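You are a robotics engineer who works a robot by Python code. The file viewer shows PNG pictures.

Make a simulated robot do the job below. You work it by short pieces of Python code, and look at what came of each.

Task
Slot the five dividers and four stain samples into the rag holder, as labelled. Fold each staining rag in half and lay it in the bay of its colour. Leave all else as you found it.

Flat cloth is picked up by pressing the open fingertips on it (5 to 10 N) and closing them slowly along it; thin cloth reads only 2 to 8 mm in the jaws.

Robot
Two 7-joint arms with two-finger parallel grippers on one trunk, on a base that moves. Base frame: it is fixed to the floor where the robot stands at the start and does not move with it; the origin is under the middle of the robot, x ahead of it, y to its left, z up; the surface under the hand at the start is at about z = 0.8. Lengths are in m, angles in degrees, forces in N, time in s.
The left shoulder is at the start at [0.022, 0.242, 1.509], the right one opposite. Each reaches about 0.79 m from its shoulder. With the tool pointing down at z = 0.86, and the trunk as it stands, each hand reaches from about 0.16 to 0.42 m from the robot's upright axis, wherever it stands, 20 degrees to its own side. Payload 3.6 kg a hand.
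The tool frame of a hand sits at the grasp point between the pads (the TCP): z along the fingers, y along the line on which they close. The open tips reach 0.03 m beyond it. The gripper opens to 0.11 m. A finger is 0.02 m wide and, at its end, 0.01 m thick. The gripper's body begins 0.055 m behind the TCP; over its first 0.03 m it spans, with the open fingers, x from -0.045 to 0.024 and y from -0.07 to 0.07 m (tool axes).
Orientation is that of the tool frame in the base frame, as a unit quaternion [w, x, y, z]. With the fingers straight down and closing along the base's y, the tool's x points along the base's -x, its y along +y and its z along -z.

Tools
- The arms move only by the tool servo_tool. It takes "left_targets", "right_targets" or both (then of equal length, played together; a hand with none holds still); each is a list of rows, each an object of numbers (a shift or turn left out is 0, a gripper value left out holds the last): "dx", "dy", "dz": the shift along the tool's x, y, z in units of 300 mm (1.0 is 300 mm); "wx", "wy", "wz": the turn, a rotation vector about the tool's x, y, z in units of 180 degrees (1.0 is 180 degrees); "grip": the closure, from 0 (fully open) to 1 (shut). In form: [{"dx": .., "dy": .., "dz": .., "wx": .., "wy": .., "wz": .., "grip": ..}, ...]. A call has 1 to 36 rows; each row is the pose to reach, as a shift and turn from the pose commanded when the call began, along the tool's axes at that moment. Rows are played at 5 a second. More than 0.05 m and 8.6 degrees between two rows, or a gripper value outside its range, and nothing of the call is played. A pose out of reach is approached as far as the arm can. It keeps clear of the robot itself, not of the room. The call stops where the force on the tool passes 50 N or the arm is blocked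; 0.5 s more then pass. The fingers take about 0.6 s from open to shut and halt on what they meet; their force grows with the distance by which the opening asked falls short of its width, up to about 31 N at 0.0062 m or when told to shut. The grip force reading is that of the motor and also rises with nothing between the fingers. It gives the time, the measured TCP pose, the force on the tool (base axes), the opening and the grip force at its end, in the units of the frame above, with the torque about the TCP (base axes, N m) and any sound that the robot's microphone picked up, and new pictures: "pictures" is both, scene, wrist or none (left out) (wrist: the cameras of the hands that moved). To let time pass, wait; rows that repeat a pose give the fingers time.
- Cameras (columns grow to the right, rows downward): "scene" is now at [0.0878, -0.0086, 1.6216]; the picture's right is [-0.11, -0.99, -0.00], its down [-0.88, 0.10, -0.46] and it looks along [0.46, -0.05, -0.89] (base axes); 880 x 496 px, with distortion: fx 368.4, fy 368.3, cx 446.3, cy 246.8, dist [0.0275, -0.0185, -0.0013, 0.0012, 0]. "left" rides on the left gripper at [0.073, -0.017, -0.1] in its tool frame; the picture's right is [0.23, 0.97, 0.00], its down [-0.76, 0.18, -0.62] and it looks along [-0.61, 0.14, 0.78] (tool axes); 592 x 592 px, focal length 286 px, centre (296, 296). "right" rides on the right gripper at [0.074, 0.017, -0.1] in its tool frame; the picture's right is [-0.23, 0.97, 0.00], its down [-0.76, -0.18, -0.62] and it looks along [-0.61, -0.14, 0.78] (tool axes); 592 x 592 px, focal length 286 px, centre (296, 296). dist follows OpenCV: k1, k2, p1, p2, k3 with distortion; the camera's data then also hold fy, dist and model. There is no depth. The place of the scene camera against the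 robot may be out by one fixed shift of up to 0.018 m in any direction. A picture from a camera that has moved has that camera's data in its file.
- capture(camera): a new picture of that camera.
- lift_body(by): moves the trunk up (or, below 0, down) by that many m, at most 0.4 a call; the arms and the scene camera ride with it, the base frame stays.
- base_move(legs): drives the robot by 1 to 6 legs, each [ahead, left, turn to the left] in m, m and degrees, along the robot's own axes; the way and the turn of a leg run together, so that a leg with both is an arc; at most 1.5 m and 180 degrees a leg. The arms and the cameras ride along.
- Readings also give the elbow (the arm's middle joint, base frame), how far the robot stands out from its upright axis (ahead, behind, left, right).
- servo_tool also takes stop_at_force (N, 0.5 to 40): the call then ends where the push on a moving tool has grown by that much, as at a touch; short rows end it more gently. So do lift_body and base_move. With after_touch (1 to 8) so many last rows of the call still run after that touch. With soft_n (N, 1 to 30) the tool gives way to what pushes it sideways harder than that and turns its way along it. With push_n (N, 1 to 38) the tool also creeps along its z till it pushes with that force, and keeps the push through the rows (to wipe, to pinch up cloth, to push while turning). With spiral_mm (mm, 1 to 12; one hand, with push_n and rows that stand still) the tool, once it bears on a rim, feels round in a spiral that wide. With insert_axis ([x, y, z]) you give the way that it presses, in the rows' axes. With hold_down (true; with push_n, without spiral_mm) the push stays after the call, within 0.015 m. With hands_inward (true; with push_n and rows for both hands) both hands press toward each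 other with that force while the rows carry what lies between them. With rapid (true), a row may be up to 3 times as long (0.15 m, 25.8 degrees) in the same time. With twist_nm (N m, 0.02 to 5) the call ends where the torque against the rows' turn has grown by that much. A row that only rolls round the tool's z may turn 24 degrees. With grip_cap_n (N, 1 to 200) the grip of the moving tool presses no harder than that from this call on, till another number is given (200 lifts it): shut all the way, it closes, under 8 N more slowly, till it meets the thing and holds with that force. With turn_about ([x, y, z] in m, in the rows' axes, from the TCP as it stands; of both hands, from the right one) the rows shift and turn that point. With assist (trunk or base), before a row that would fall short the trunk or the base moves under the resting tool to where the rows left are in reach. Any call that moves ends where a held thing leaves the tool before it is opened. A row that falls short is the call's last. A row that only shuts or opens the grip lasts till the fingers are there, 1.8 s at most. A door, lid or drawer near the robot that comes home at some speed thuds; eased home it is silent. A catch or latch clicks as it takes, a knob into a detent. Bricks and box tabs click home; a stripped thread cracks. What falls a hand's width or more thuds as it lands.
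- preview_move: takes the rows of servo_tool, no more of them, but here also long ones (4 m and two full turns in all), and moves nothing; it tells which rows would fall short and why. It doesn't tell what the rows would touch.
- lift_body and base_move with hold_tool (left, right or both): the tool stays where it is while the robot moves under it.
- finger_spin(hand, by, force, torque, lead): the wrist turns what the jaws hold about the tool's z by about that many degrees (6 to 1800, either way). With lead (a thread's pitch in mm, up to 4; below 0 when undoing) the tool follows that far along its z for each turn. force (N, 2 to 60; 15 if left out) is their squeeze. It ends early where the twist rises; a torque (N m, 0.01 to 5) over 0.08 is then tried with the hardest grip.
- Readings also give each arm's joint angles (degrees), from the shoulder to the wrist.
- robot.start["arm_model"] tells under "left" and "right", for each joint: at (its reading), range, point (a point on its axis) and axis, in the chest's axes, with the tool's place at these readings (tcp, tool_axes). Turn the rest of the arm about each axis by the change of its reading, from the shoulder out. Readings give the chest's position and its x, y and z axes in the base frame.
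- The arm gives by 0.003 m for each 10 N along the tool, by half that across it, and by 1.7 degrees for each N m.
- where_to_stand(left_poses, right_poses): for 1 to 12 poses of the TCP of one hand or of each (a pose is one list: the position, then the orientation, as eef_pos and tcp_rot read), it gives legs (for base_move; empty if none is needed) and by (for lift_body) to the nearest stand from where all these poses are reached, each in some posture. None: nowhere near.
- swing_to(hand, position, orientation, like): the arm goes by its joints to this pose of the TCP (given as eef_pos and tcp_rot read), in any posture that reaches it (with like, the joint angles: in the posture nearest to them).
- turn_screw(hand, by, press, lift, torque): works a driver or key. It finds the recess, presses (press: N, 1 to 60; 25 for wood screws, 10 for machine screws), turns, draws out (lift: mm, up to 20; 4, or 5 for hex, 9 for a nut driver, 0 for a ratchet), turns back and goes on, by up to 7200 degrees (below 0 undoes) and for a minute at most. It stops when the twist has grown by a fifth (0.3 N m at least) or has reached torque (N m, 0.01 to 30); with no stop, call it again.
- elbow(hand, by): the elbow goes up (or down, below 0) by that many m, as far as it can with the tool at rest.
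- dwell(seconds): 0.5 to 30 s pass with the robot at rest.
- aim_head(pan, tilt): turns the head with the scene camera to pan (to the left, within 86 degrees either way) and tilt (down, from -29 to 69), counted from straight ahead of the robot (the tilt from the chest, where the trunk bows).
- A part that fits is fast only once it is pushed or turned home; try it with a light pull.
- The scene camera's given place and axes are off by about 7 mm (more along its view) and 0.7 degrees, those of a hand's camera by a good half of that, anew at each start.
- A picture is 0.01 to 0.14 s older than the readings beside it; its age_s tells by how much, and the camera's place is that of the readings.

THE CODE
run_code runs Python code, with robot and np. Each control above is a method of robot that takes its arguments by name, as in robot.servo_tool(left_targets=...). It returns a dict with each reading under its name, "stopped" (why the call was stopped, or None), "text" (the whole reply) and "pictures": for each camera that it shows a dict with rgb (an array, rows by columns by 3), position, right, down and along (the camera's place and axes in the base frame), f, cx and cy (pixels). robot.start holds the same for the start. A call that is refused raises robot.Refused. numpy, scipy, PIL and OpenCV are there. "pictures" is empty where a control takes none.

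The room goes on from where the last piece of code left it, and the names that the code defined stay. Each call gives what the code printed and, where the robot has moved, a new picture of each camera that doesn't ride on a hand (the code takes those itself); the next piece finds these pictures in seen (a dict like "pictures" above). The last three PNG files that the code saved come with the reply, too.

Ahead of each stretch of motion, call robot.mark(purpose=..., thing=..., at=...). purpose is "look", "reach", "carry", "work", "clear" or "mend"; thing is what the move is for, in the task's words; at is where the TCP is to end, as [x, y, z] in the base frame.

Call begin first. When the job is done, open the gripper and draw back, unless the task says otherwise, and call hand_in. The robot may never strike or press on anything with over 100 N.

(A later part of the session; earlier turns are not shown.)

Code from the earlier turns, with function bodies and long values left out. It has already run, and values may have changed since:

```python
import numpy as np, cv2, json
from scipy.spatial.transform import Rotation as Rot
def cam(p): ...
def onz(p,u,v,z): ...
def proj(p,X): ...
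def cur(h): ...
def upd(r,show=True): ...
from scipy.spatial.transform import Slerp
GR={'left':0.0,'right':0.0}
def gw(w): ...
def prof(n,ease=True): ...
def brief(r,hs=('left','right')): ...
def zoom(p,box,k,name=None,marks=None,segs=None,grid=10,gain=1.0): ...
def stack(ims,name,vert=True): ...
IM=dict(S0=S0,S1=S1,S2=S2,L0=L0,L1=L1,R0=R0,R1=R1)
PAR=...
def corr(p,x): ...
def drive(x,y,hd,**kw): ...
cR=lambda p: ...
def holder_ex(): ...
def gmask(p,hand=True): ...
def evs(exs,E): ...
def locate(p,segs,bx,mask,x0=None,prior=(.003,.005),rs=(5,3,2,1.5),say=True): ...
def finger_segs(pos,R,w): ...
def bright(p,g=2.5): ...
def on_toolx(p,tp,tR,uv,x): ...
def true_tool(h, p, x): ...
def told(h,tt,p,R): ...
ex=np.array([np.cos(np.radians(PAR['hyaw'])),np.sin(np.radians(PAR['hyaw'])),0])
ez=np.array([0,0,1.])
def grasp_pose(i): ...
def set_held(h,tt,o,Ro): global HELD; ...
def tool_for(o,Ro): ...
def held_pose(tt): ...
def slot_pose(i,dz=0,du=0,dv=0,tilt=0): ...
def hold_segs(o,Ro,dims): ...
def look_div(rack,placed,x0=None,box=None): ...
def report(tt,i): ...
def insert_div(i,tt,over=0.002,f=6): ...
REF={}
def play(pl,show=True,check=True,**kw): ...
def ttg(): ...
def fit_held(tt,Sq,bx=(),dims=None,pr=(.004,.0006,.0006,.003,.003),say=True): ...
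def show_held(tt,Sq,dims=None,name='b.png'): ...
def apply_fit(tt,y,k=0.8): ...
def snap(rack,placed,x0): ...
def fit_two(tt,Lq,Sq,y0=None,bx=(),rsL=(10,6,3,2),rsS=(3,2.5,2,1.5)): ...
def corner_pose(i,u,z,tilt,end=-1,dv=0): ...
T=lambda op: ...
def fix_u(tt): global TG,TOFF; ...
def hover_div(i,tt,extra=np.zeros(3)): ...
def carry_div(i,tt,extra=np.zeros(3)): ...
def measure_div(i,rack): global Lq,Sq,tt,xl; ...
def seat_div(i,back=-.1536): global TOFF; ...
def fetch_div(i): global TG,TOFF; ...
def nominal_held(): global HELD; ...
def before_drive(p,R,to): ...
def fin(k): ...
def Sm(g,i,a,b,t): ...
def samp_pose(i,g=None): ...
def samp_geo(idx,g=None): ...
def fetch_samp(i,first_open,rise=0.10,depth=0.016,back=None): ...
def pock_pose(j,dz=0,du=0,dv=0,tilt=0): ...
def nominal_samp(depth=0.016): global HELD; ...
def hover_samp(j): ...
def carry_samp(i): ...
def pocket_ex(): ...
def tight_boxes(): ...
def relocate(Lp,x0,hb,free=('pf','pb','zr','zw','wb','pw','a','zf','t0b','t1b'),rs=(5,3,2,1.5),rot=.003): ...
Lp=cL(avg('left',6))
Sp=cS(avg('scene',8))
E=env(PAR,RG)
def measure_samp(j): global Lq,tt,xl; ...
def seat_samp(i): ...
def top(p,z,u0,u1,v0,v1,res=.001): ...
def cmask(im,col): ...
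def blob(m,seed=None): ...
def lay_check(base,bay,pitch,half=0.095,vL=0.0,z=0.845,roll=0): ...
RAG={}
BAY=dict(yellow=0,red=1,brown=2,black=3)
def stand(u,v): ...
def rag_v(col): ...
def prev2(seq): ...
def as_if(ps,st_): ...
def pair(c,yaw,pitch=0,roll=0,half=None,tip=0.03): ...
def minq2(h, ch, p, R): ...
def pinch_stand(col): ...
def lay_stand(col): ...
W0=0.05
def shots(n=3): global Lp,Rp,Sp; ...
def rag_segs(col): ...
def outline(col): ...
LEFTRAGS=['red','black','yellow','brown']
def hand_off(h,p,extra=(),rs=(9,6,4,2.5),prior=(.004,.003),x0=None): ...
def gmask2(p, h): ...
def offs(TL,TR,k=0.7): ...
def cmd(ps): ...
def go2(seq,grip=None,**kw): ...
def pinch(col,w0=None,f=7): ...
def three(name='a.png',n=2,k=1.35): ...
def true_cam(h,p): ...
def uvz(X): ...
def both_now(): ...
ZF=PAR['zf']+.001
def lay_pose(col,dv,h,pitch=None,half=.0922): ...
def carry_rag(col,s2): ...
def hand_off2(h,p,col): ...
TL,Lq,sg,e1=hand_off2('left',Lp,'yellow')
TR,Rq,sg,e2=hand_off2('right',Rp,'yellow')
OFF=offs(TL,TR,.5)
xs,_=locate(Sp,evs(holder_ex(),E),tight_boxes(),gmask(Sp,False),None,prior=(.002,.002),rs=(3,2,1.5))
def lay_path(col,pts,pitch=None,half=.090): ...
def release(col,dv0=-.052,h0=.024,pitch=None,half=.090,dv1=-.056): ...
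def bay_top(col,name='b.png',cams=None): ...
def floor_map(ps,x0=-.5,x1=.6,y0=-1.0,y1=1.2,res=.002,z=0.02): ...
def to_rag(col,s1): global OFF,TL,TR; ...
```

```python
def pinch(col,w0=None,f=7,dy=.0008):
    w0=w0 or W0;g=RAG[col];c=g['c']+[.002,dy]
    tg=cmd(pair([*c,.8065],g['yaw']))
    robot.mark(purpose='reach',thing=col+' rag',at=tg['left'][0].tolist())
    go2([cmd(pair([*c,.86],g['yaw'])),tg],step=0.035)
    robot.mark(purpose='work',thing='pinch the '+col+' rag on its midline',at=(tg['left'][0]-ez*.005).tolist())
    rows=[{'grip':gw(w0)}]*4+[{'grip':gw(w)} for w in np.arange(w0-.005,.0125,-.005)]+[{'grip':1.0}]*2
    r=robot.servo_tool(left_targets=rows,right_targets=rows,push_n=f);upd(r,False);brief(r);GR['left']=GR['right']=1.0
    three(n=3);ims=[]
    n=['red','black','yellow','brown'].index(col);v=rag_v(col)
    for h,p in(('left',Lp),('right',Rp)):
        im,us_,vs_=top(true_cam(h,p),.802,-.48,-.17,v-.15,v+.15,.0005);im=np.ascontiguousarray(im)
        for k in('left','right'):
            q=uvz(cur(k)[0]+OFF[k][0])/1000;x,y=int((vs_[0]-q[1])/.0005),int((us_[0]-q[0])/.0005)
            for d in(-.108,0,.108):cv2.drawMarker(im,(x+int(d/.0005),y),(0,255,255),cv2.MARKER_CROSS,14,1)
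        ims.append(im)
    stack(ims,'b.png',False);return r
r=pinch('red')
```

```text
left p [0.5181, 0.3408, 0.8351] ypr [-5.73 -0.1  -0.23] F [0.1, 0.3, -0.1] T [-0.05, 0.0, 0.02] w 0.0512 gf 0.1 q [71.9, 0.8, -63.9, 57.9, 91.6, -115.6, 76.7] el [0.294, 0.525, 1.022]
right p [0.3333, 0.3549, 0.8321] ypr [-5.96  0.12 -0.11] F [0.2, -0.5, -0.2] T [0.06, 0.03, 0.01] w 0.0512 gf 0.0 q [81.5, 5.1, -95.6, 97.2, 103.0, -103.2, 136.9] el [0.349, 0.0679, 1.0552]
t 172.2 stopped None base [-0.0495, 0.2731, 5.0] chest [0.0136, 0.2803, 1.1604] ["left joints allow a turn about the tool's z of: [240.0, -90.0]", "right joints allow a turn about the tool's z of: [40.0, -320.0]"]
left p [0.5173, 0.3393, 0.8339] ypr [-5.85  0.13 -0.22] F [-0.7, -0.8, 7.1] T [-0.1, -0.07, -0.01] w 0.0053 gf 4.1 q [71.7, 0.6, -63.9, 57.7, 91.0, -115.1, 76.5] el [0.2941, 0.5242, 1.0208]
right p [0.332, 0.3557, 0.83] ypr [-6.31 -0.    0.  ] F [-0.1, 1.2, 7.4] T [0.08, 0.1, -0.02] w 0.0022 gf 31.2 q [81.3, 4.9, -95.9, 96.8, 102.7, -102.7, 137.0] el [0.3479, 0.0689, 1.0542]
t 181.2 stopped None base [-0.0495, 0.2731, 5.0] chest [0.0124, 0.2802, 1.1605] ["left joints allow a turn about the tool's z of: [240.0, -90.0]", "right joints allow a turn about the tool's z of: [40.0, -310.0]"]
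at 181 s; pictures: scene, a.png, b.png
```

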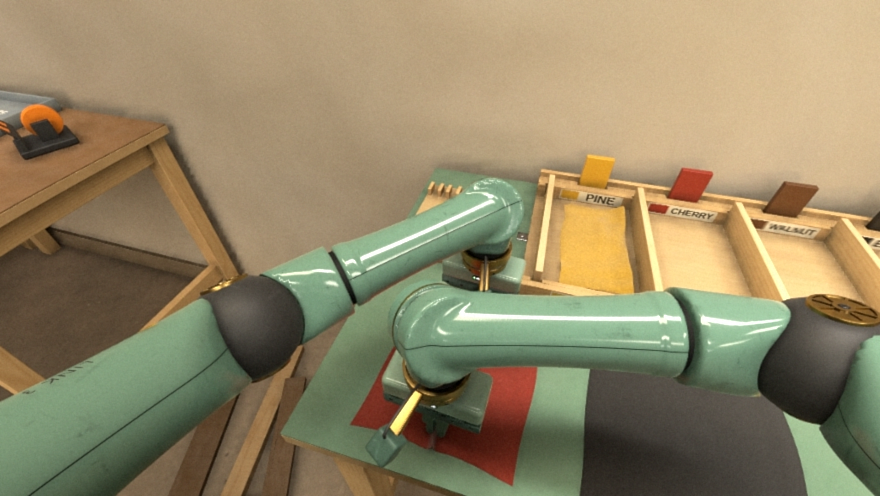

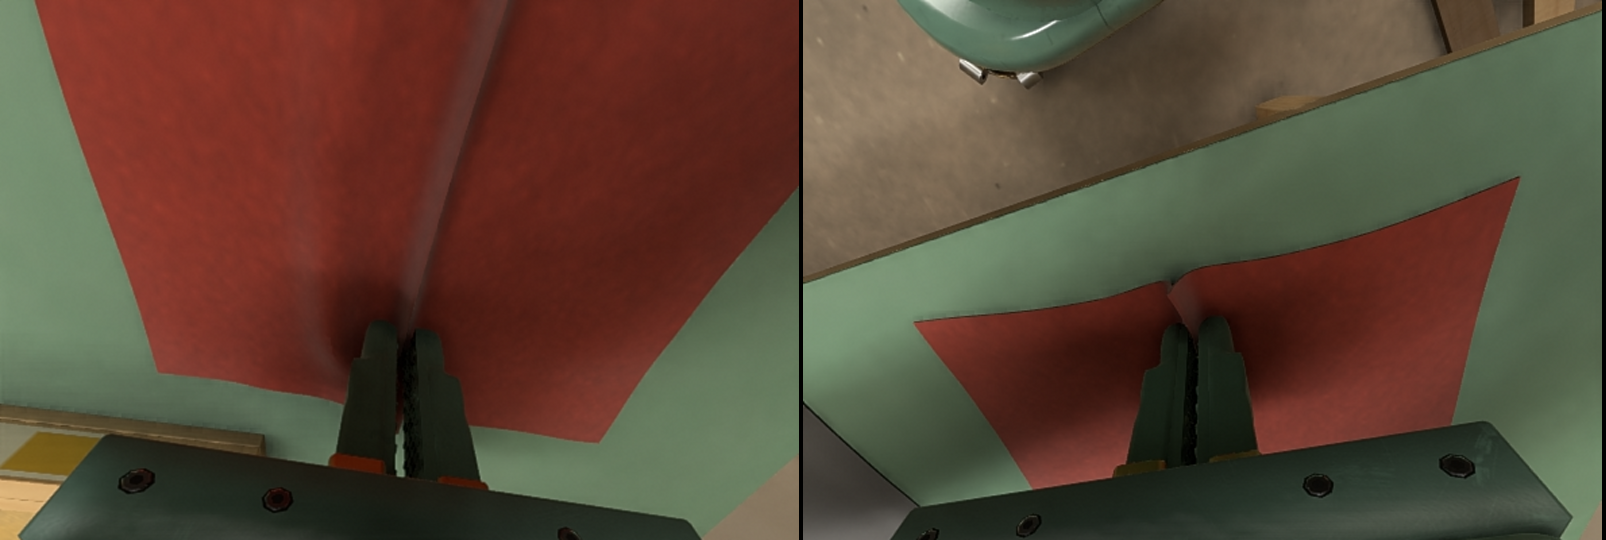

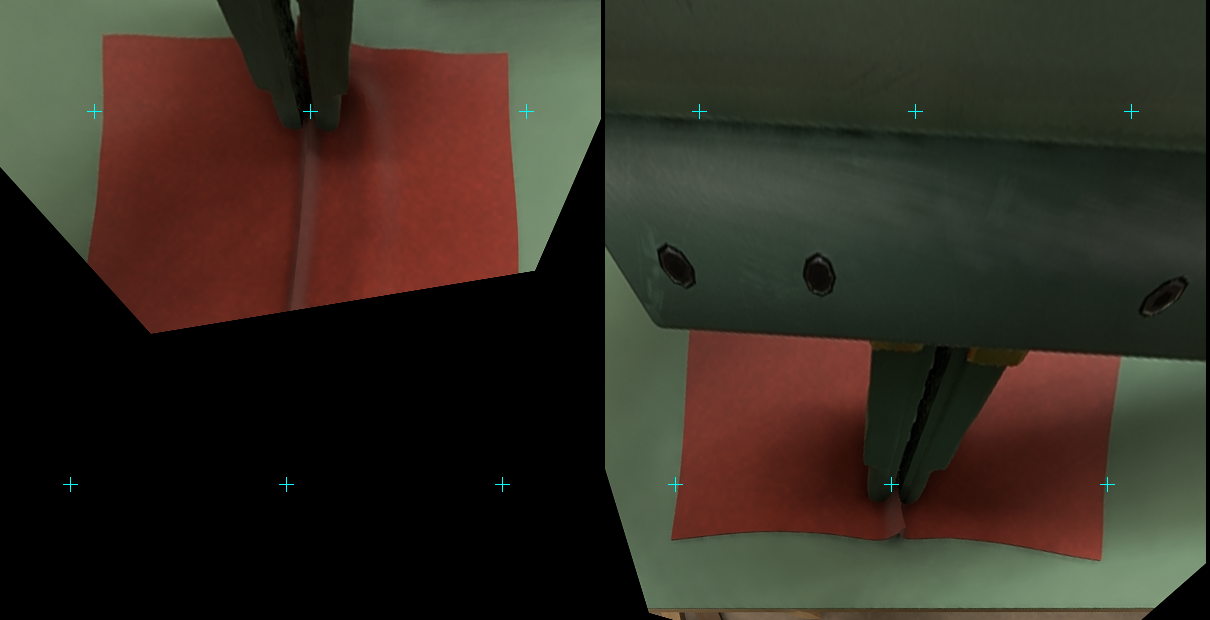

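```python
print(r['text'][-700:])
r=robot.servo_tool(left_targets=[{'grip':1.0}]*2);upd(r,False);brief(r)
three(n=2)
```

```text
_tcp_rot: [0.0, 0.055, 0.998, 0.0]
right_ft_force: [-0.1, 1.2, 7.4]
right_mean force: [0.21, -0.17, 6.74]
right_torque: [0.08, 0.1, -0.02]
right_width: 0.0022
right_gripper_force: 31.2
right_joint angles: [81.3, 4.9, -95.9, 96.8, 102.7, -102.7, 137.0]
right_elbow: [0.3479, 0.0689, 1.0542]
left joints allow a turn about the tool's z of: [240.0, -90.0]
right joints allow a turn about the tool's z of: [40.0, -310.0]
trunk travel left (down, up): [-0.274, 0.489]
robot x, y, heading: [-0.0495, 0.2731, 5.0]
stands out: [0.62, 0.31, 0.3, 0.3]
chest position: [0.0124, 0.2802, 1.1605]
chest axes: [[0.9814, 0.0854, -0.1718], [-0.0867, 0.9962, 0.0], [0.1712, 0.0149, 0.9851]]
head pan, tilt: [8.1, 42.0]
left p [0.5173, 0.3393, 0.8339] ypr [-5.85  0.13 -0.22] F [-0.5, -0.8, 7.1] T [-0.11, -0.06, -0.02] w 0.0053 gf 4.3 q [71.7, 0.6, -63.9, 57.7, 91.0, -115.1, 76.5] el [0.2941, 0.5242, 1.0208]
right p [0.332, 0.3557, 0.83] ypr [-6.31 -0.    0.  ] F [0.0, 1.1, 6.9] T [0.08, 0.11, -0.01] w 0.0022 gf 30.9 q [81.3, 4.9, -95.9, 96.8, 102.7, -102.7, 137.0] el [0.3479, 0.0689, 1.0542]
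t 181.7 stopped None base [-0.0495, 0.2731, 5.0] chest [0.0124, 0.2802, 1.1604] ["left joints allow a turn about the tool's z of: [240.0, -90.0]"]
at 182 s; pictures: scene, a.png
```

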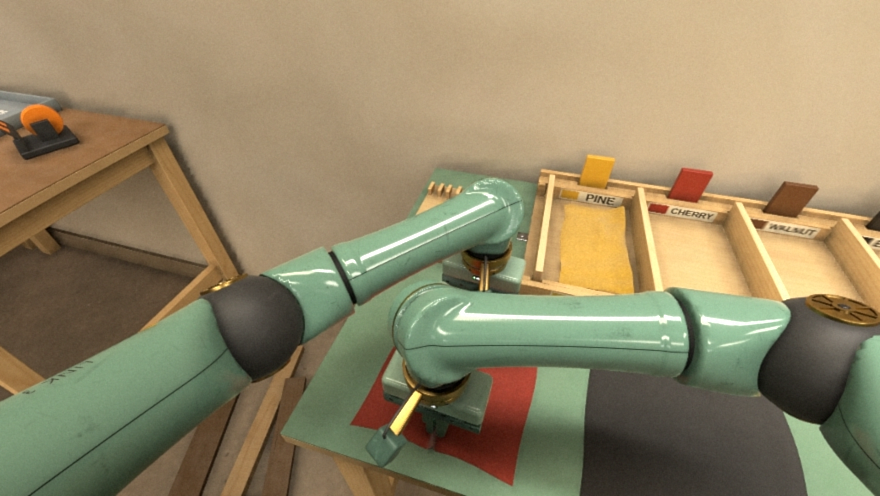

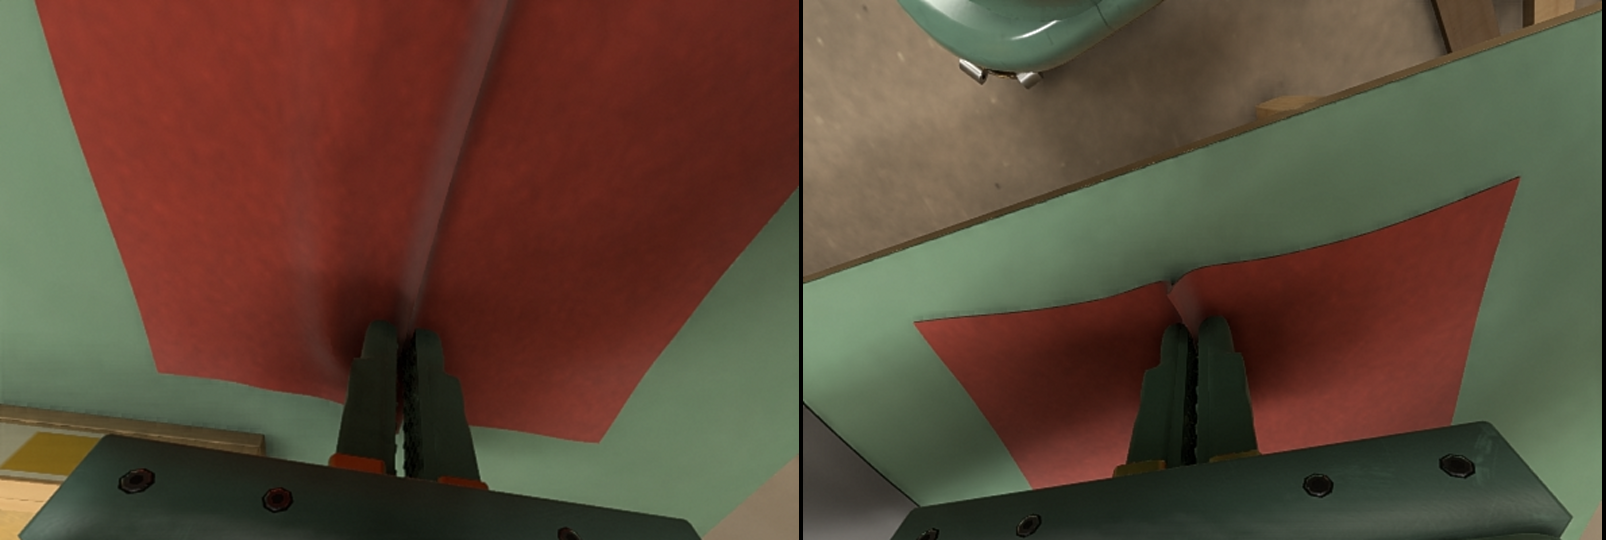

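```python
rows=[{'dz':-0.0025/0.3,'grip':1.0}]*3
r=robot.servo_tool(left_targets=rows,right_targets=rows);upd(r,False);brief(r)
three(n=2)
```

```text
left p [0.5171, 0.3403, 0.8342] ypr [-5.84  0.02 -0.34] F [-1.9, 0.2, 3.9] T [-0.05, -0.03, -0.02] w 0.0023 gf 30.7 q [71.7, 0.8, -63.9, 58.0, 91.3, -115.4, 76.6] el [0.2939, 0.5249, 1.0211]
right p [0.3322, 0.3556, 0.8301] ypr [-6.31  0.01 -0.11] F [0.1, 0.8, 1.9] T [0.07, 0.11, -0.02] w 0.0022 gf 31.4 q [81.4, 5.0, -95.9, 96.9, 102.8, -102.8, 137.1] el [0.348, 0.069, 1.0548]
t 182.7 stopped None base [-0.0495, 0.2732, 5.0] chest [0.0132, 0.2804, 1.1603] ["left joints allow a turn about the tool's z of: [240.0, -90.0]", "right joints allow a turn about the tool's z of: [40.0, -310.0]"]
at 183 s; pictures: scene, a.png
```

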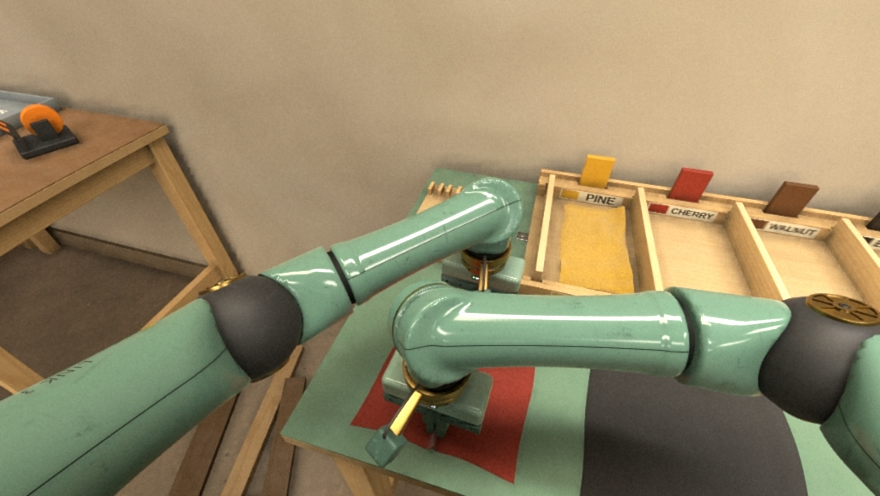

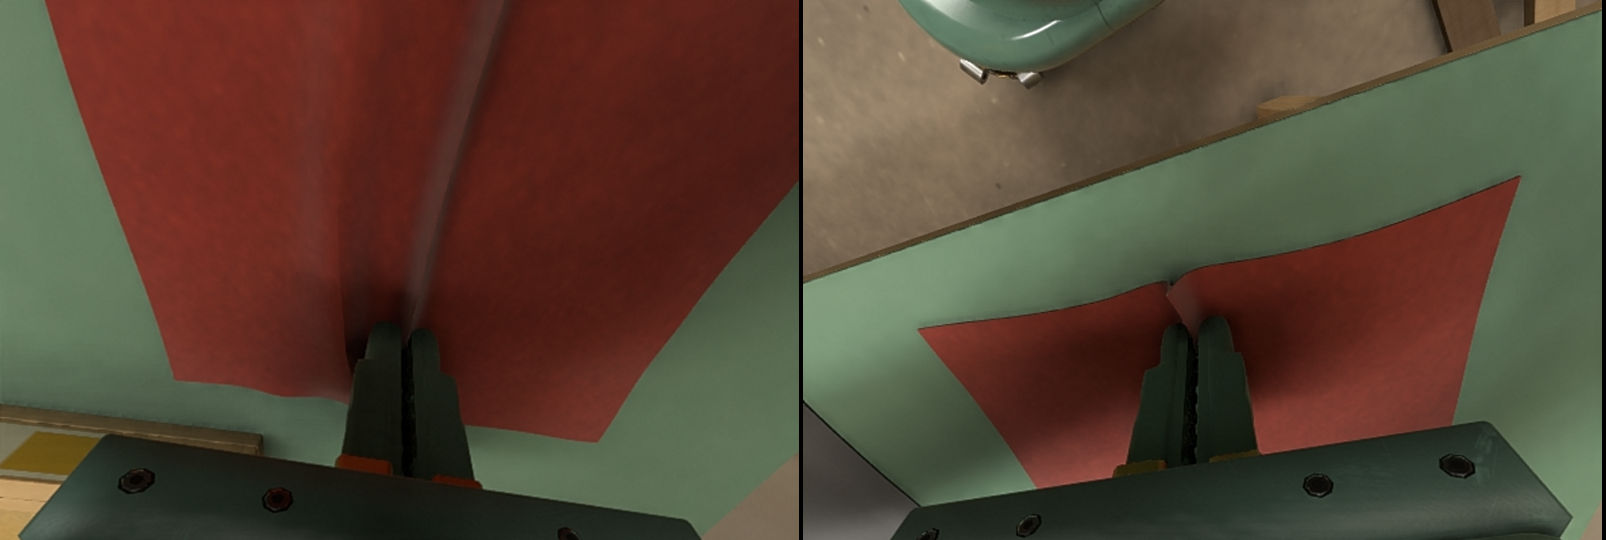

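```python
def lift_rag(col,dz=.165,ref=0.0):
    b0=both_now()
    robot.mark(purpose='work',thing='fold the '+col+' rag in half',at=(b0['left'][0]+ez*dz).tolist())
    for h in b0:REF[h]=(b0[h][0]-ez*ref,b0[h][1])
    s={'left':-1,'right':1}
    return go2([{h:(b0[h][0]+ez*dz+ex*s[h]*.0005,b0[h][1]) for h in b0}],step=0.022)
r=lift_rag('red',ref=.0007);three(n=3)
stack([zoom(bright(Lp,1.8),(220,0,420,300),3,grid=0),zoom(bright(Rp,1.8),(200,100,400,300),4.5,grid=0)],'b.png',False)
```

```text
left p [0.517, 0.3402, 0.9982] ypr [-5.73 -0.1  -0.35] F [-0.2, 0.3, -0.2] T [-0.03, 0.0, 0.0] w 0.0023 gf 31.5 q [89.5, 3.3, -64.9, 64.9, 120.9, -136.1, 96.7] el [0.3209, 0.5411, 1.1141]
right p [0.3335, 0.3544, 0.9944] ypr [-6.42 -0.11 -0.01] F [0.5, -0.2, -0.2] T [0.02, 0.04, 0.0] w 0.0022 gf 30.7 q [103.6, 5.6, -88.8, 102.6, 129.8, -110.6, 144.4] el [0.3652, 0.067, 1.1791]
t 185.1 stopped None base [-0.0495, 0.2731, 5.0] chest [0.0133, 0.2802, 1.1616] ["left joints allow a turn about the tool's z of: [280.0, -110.0]", "right joints allow a turn about the tool's z of: [80.0, -350.0]"]
at 185 s; pictures: scene, a.png, b.png
```

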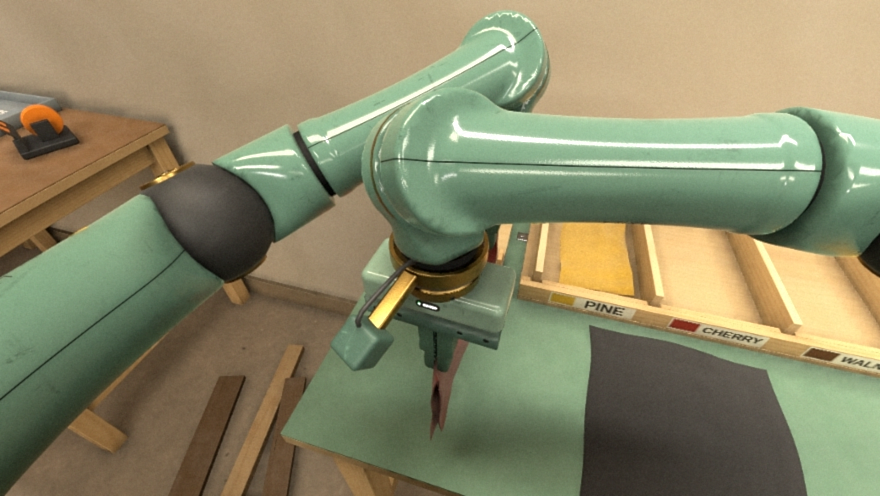

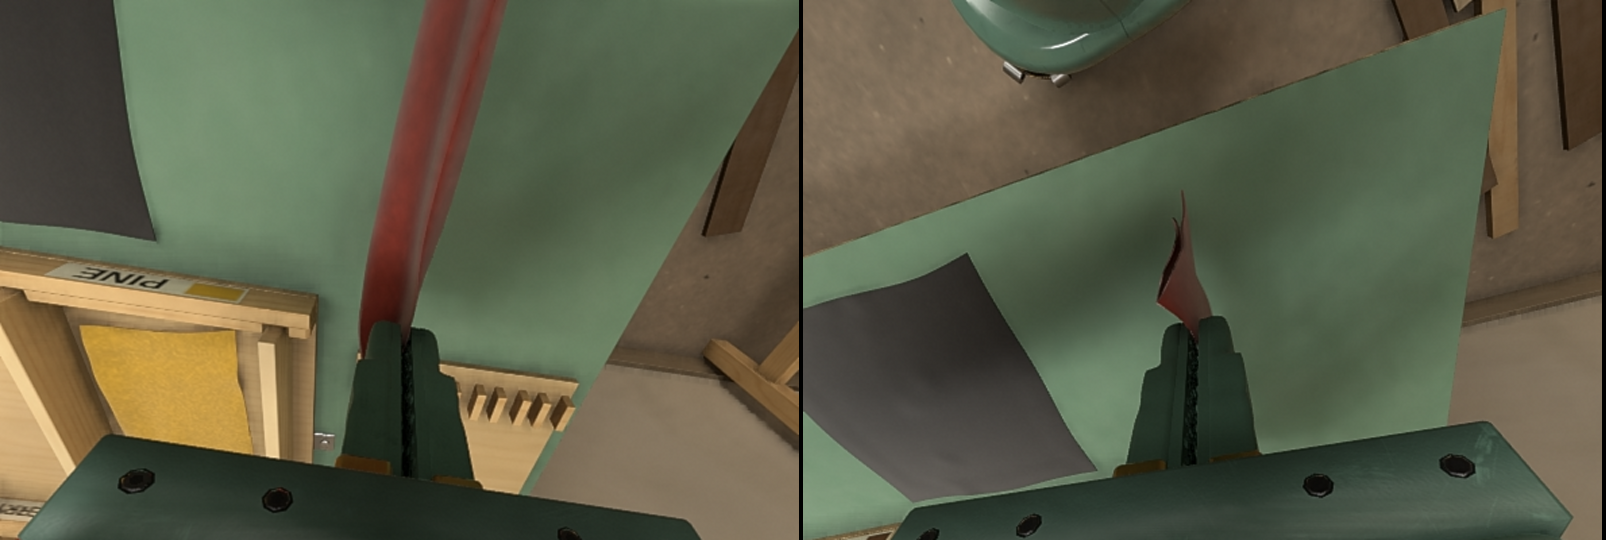

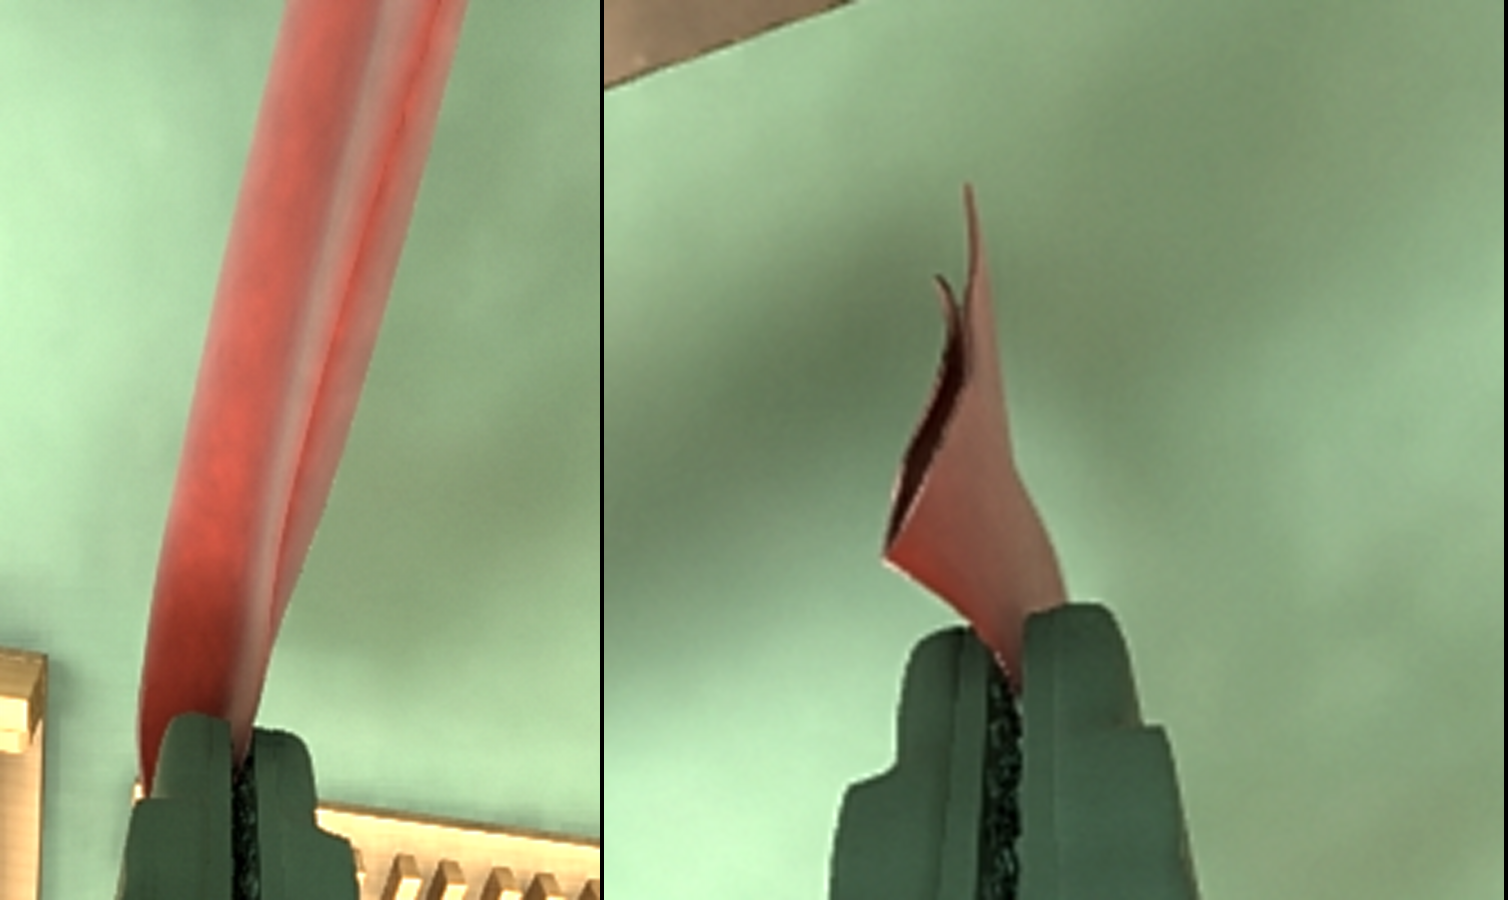

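```python
OFF_LAY={'left':(np.array([-.0022,-.0029,-.0028]),Rot.from_rotvec(np.radians([.23,0,-.12])).as_matrix()),'right':(np.array([-.0018,.0055,.0026]),Rot.from_rotvec(np.radians([.07,-.04,.11])).as_matrix())}
LAYPTS=[(.132,.146),(.06,.125),(.012,.09),(-.026,.055),(-.047,.024)]
def carry_rag(col,s2):
    global OFF
    b0=both_now();OFF=dict(OFF_LAY);tg=as_if(cmd(lay_pose(col,.122,.195,half=.090)),s2)
    test=[tg]+[as_if(cmd(lay_pose(col,dv,h,half=.090)),s2) for dv,h in LAYPTS+[(-.053,.03),(-.04,.15)]]
    t=prev2(test);print(t);assert 'fall short' not in t
    robot.mark(purpose='carry',thing=col+' rag to its bay',at=cmd(lay_pose(col,*LAYPTS[-1]))['left'][0].tolist())
    L=max(np.linalg.norm(tg[h][0]-b0[h][0]) for h in b0);n=max(9,int(L/.028)+2);seq=[]
    for t in prof(n):
        tz=min(1,t*2.5);s={}
        for h in b0:
            R=Slerp([0,1],Rot.from_matrix([b0[h][1],tg[h][1]]))(t).as_matrix()
            a=b0[h][0]+.022*b0[h][1][:,2];b=tg[h][0]+.022*tg[h][1][:,2]
            s[h]=(a+(b-a)*[t,t,tz]-.022*R[:,2],R,1.0)
        seq.append(s)
    play({h:[s[h] for s in seq] for h in b0})
    drive(*s2)
def look_bay(col):
    global OFF,TL,TR,xs
    shots(4);TL,Lq,sg,e1=hand_off2('left',Lp,col);TR,Rq,sg,e2=hand_off2('right',Rp,col);OFF=offs(TL,TR,.5)
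    for t in(TL,TR):print(uvz(t[0]+.022*t[1][:,2])-[0,(1.5-BAY[col])*PAR['P']*1000,0])
    xs,_=locate(Sp,evs(holder_ex(),E),tight_boxes(),gmask(Sp,False),None,prior=(.002,.002),rs=(3,2,1.5))
    stack([zoom(Lq,(0,0,592,400),1.35,segs=list(sg),grid=50),zoom(Rq,(0,0,592,400),1.35,segs=list(sg),grid=50)],'a.png',False)
carry_rag('red',lay_stand('red'));look_bay('red')
```

```text
every row is in reach
left p [0.6131, 0.5511, 1.0274] ypr [14.37 32.37 -0.35] F [-2.6, -0.4, 0.3] T [-0.04, 0.06, -0.03] w 0.0023 gf 30.5 q [82.1, 26.4, -53.1, 77.9, 78.4, -111.1, 81.7] el [0.282, 0.664, 1.0849]
right p [0.4446, 0.5004, 1.0225] ypr [14.26 23.11 -0.22] F [2.7, 0.1, -0.9] T [0.09, 0.02, 0.01] w 0.0022 gf 30.9 q [101.0, -20.0, -82.7, 61.5, 100.4, -108.6, 105.6] el [0.3241, 0.1988, 1.1661]
t 188.6 stopped None base [-0.0495, 0.2731, 5.0] chest [0.0136, 0.2805, 1.1603] ["left joints allow a turn about the tool's z of: [250.0, -20.0]", "right joints allow a turn about the tool's z of: [0.0, -90.0]"]
left p [0.803, 0.0925, 1.0266] ypr [-2.46 32.31 -0.24] F [-2.4, 0.4, 0.3] T [-0.02, 0.1, 0.0] w 0.0023 gf 31.0 q [85.0, 28.1, -58.6, 77.7, 80.5, -107.7, 82.4] el [0.5188, 0.3049, 1.0981]
right p [0.6264, 0.0929, 1.0218] ypr [-2.61 22.96 -0.17] F [2.7, -0.6, -0.9] T [0.07, 0.0, 0.06] w 0.0022 gf 31.2 q [100.9, -19.8, -82.7, 61.7, 100.3, -108.5, 105.6] el [0.4229, -0.1612, 1.166]
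t 192.5 stopped None base [0.0896, 0.0198, -12.0] chest [0.15, 0.0083, 1.1607] []
n 132 mad 0.14 shift(base) [-2.1 -1.7 -3. ] rot(base) [ 0.3  -0.07 -0.42]
left tool off [-1.9 -2.4 -2.8]
n 233 mad 0.14 shift(base) [-2.8  4.3  2.2] rot(base) [ 0.16 -0.01  0.33]
right tool off [-2.6  5.1  2.2]
[ 85.5    122.1935 205.6   ]
[-95.2    121.7935 204.    ]
n 150 mad 0.17 shift(base) [ 1.5 -0.2 -0.9] rot(base) [ 0.03  0.04 -0.02]
at 193 s; pictures: scene, a.png
```

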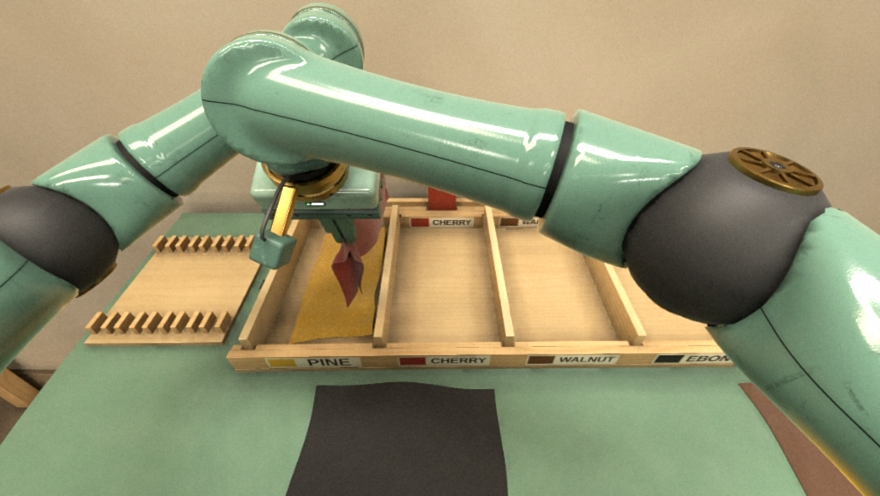

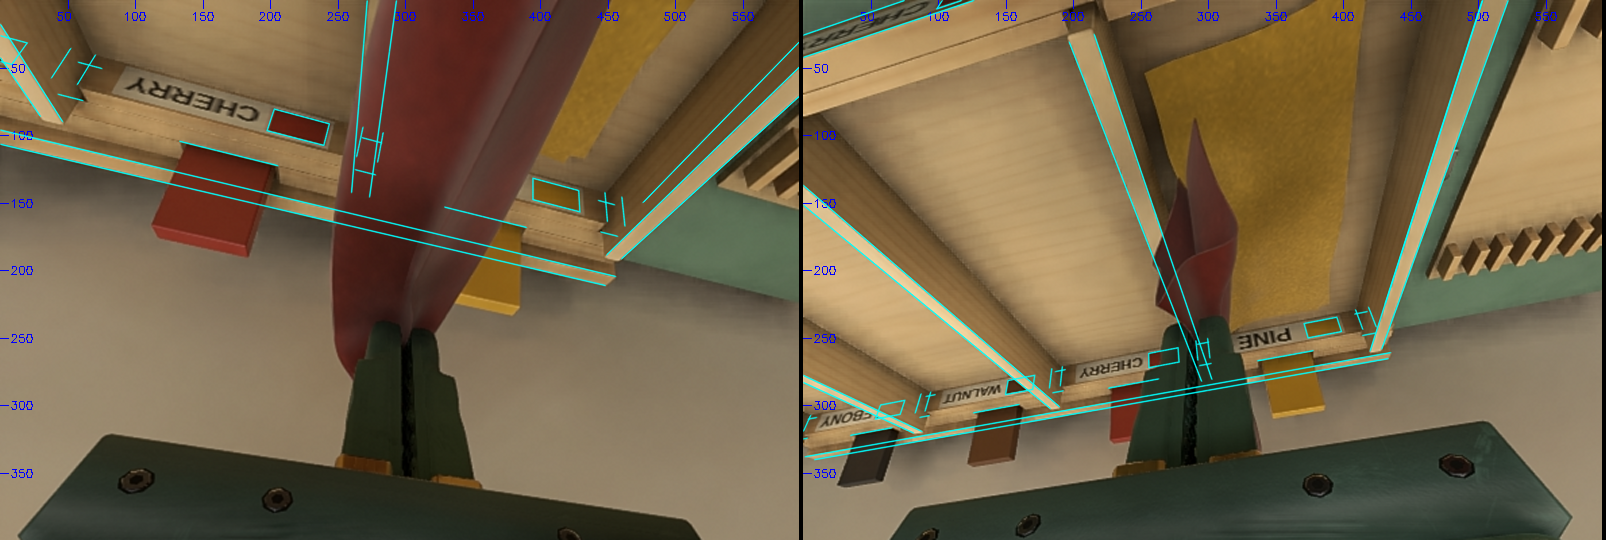

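```python
stack([zoom(bright(Sp,1.3),(310,205,410,320),7),zoom(bright(Rp,1.8),(230,70,360,280),4,grid=20)],'b.png',False)
```

```text
at 193 s; pictures: b.png
```

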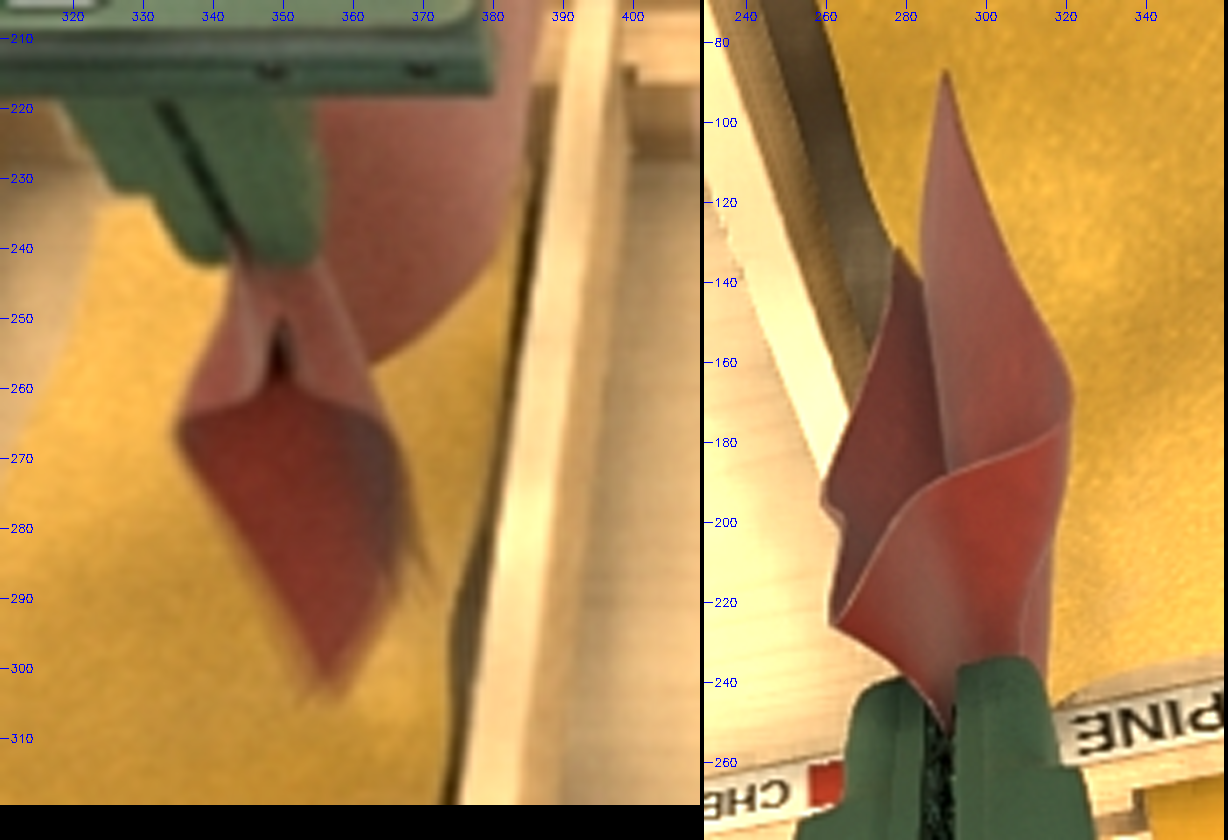

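```python
def lay(col,half=.0895):
    seq=lay_path(col,LAYPTS,half=half);t=prev2(seq);print(t)
    robot.mark(purpose='carry',thing=col+' rag into its bay',at=seq[-1]['left'][0].tolist())
    r=go2(seq,step=0.014,blend=0.015);three(n=3);bay_top(col);return r
r=lay('red')
```

```text
every row is in reach
left p [0.7954, -0.0763, 0.8544] ypr [-2.39 32.16 -0.03] F [-0.3, 0.4, 0.1] T [-0.04, 0.02, -0.01] w 0.0023 gf 31.5 q [77.8, -4.0, -68.0, 37.8, 54.3, -77.3, 76.5] el [0.4931, 0.134, 1.0511]
right p [0.6206, -0.0756, 0.8514] ypr [-2.85 22.96 -0.24] F [0.8, -0.5, -0.2] T [0.08, 0.04, 0.06] w 0.0022 gf 31.0 q [82.3, 10.4, -91.5, 87.1, 78.2, -91.9, 99.5] el [0.4029, -0.3199, 1.062]
t 198.9 stopped None base [0.0895, 0.0201, -12.0] chest [0.1496, 0.0087, 1.1607] ["left joints allow a turn about the tool's z of: [250.0, -100.0]", "right joints allow a turn about the tool's z of: [90.0, -170.0]"]
at 199 s; pictures: scene, a.png, b.png
```

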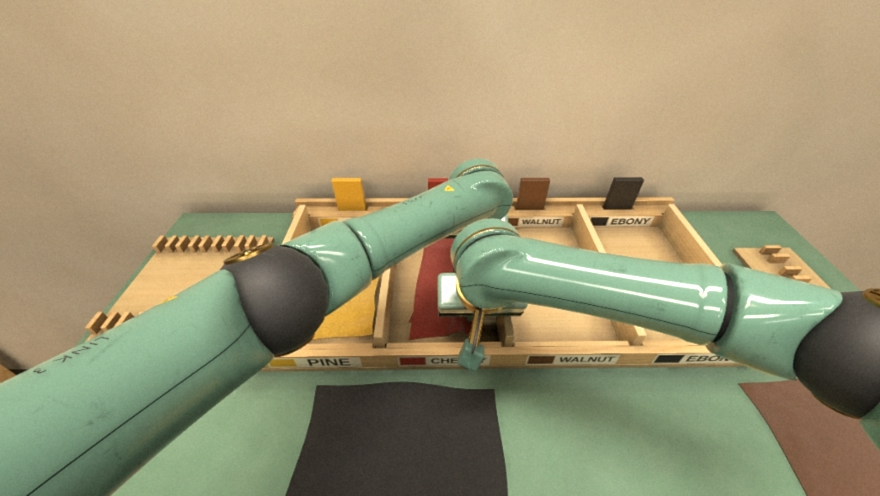

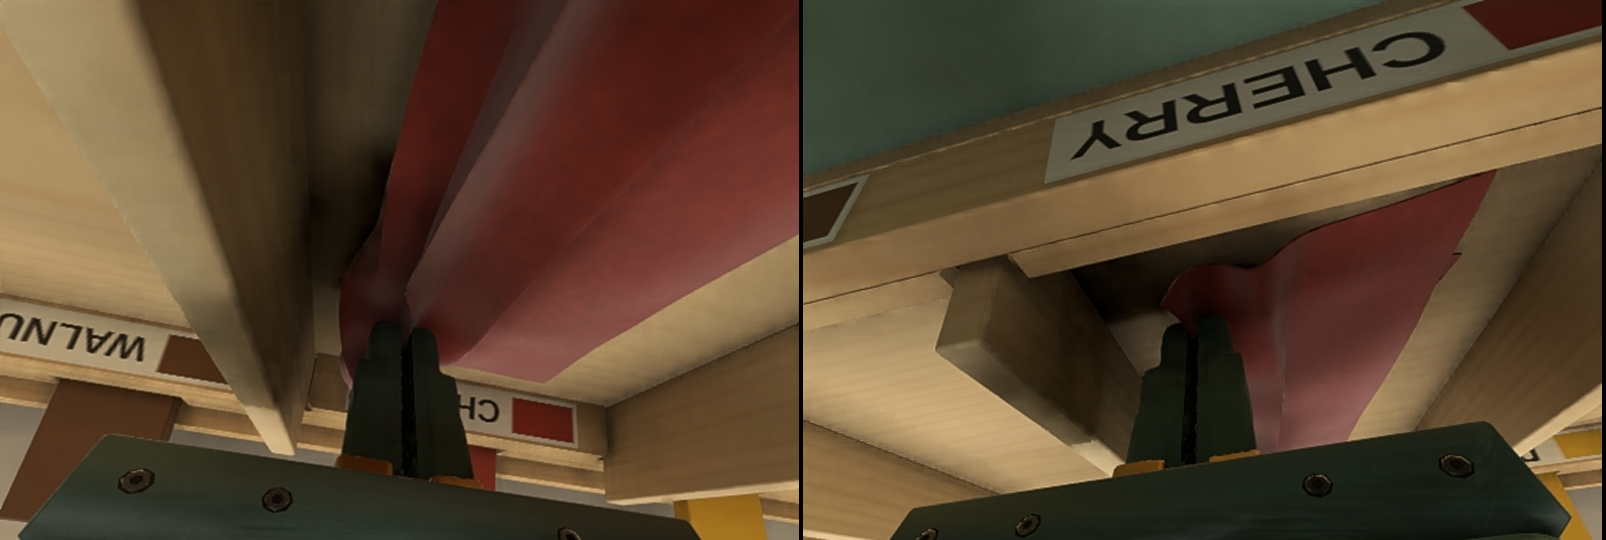

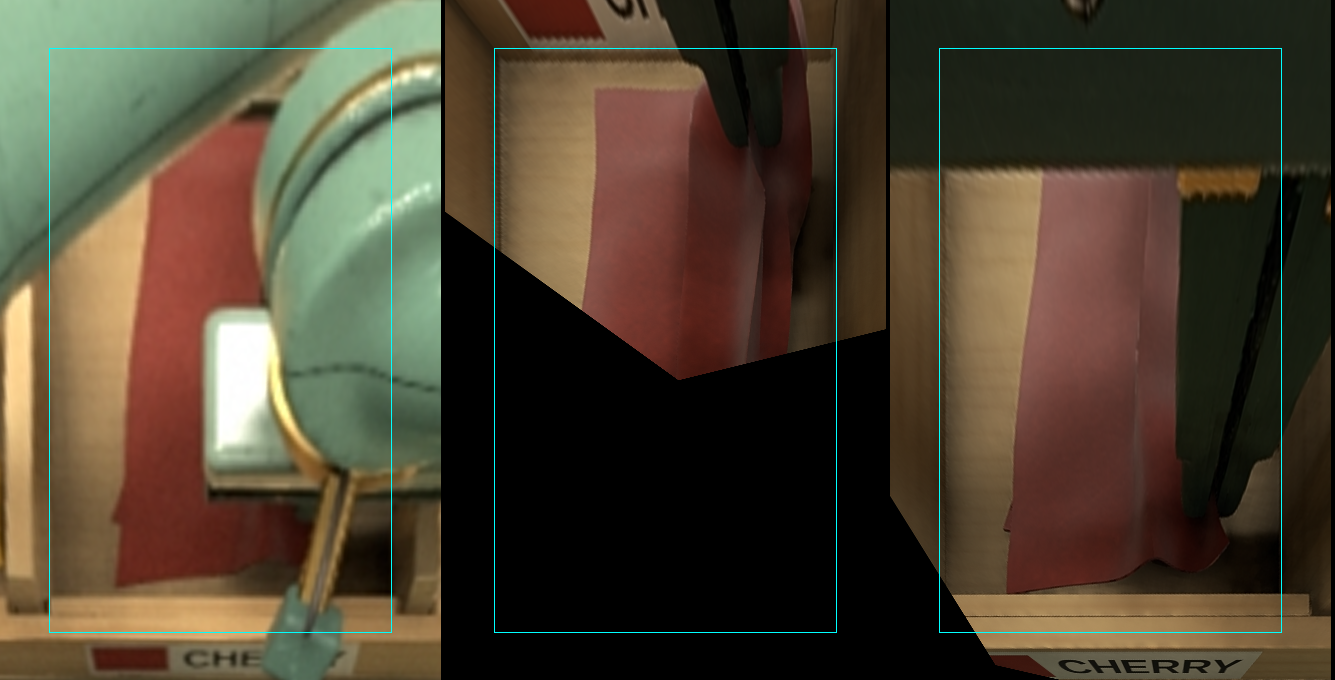

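```python
r=release('red',dv0=-.05,half=.0895,dv1=-.056)
three(n=3);bay_top('red')
stack([zoom(bright(Lp,1.8),(230,0,520,200),3,grid=0),zoom(bright(Rp,1.8),(190,0,440,300),3,grid=0)],'c.png',False)
```

```text
left p [0.7974, -0.0687, 0.9899] ypr [-2.45 31.8  -0.25] F [-0.2, 0.2, -0.2] T [-0.02, -0.05, -0.02] w 0.0203 gf 0.1 q [87.7, 0.9, -62.5, 50.7, 68.1, -99.1, 82.7] el [0.5161, 0.1571, 1.1039]
right p [0.622, -0.0688, 0.9865] ypr [-2.92 22.96  0.01] F [0.1, -0.5, -0.4] T [0.07, -0.01, 0.02] w 0.0202 gf 0.2 q [97.2, 10.4, -85.7, 91.7, 98.5, -104.8, 104.9] el [0.418, -0.3231, 1.1439]
t 201.2 stopped None base [0.0895, 0.0201, -12.0] chest [0.1498, 0.0087, 1.1603] ["left joints allow a turn about the tool's z of: [250.0, -90.0]", "right joints allow a turn about the tool's z of: [70.0, -170.0]"]
at 201 s; pictures: scene, a.png, b.png, c.png
```

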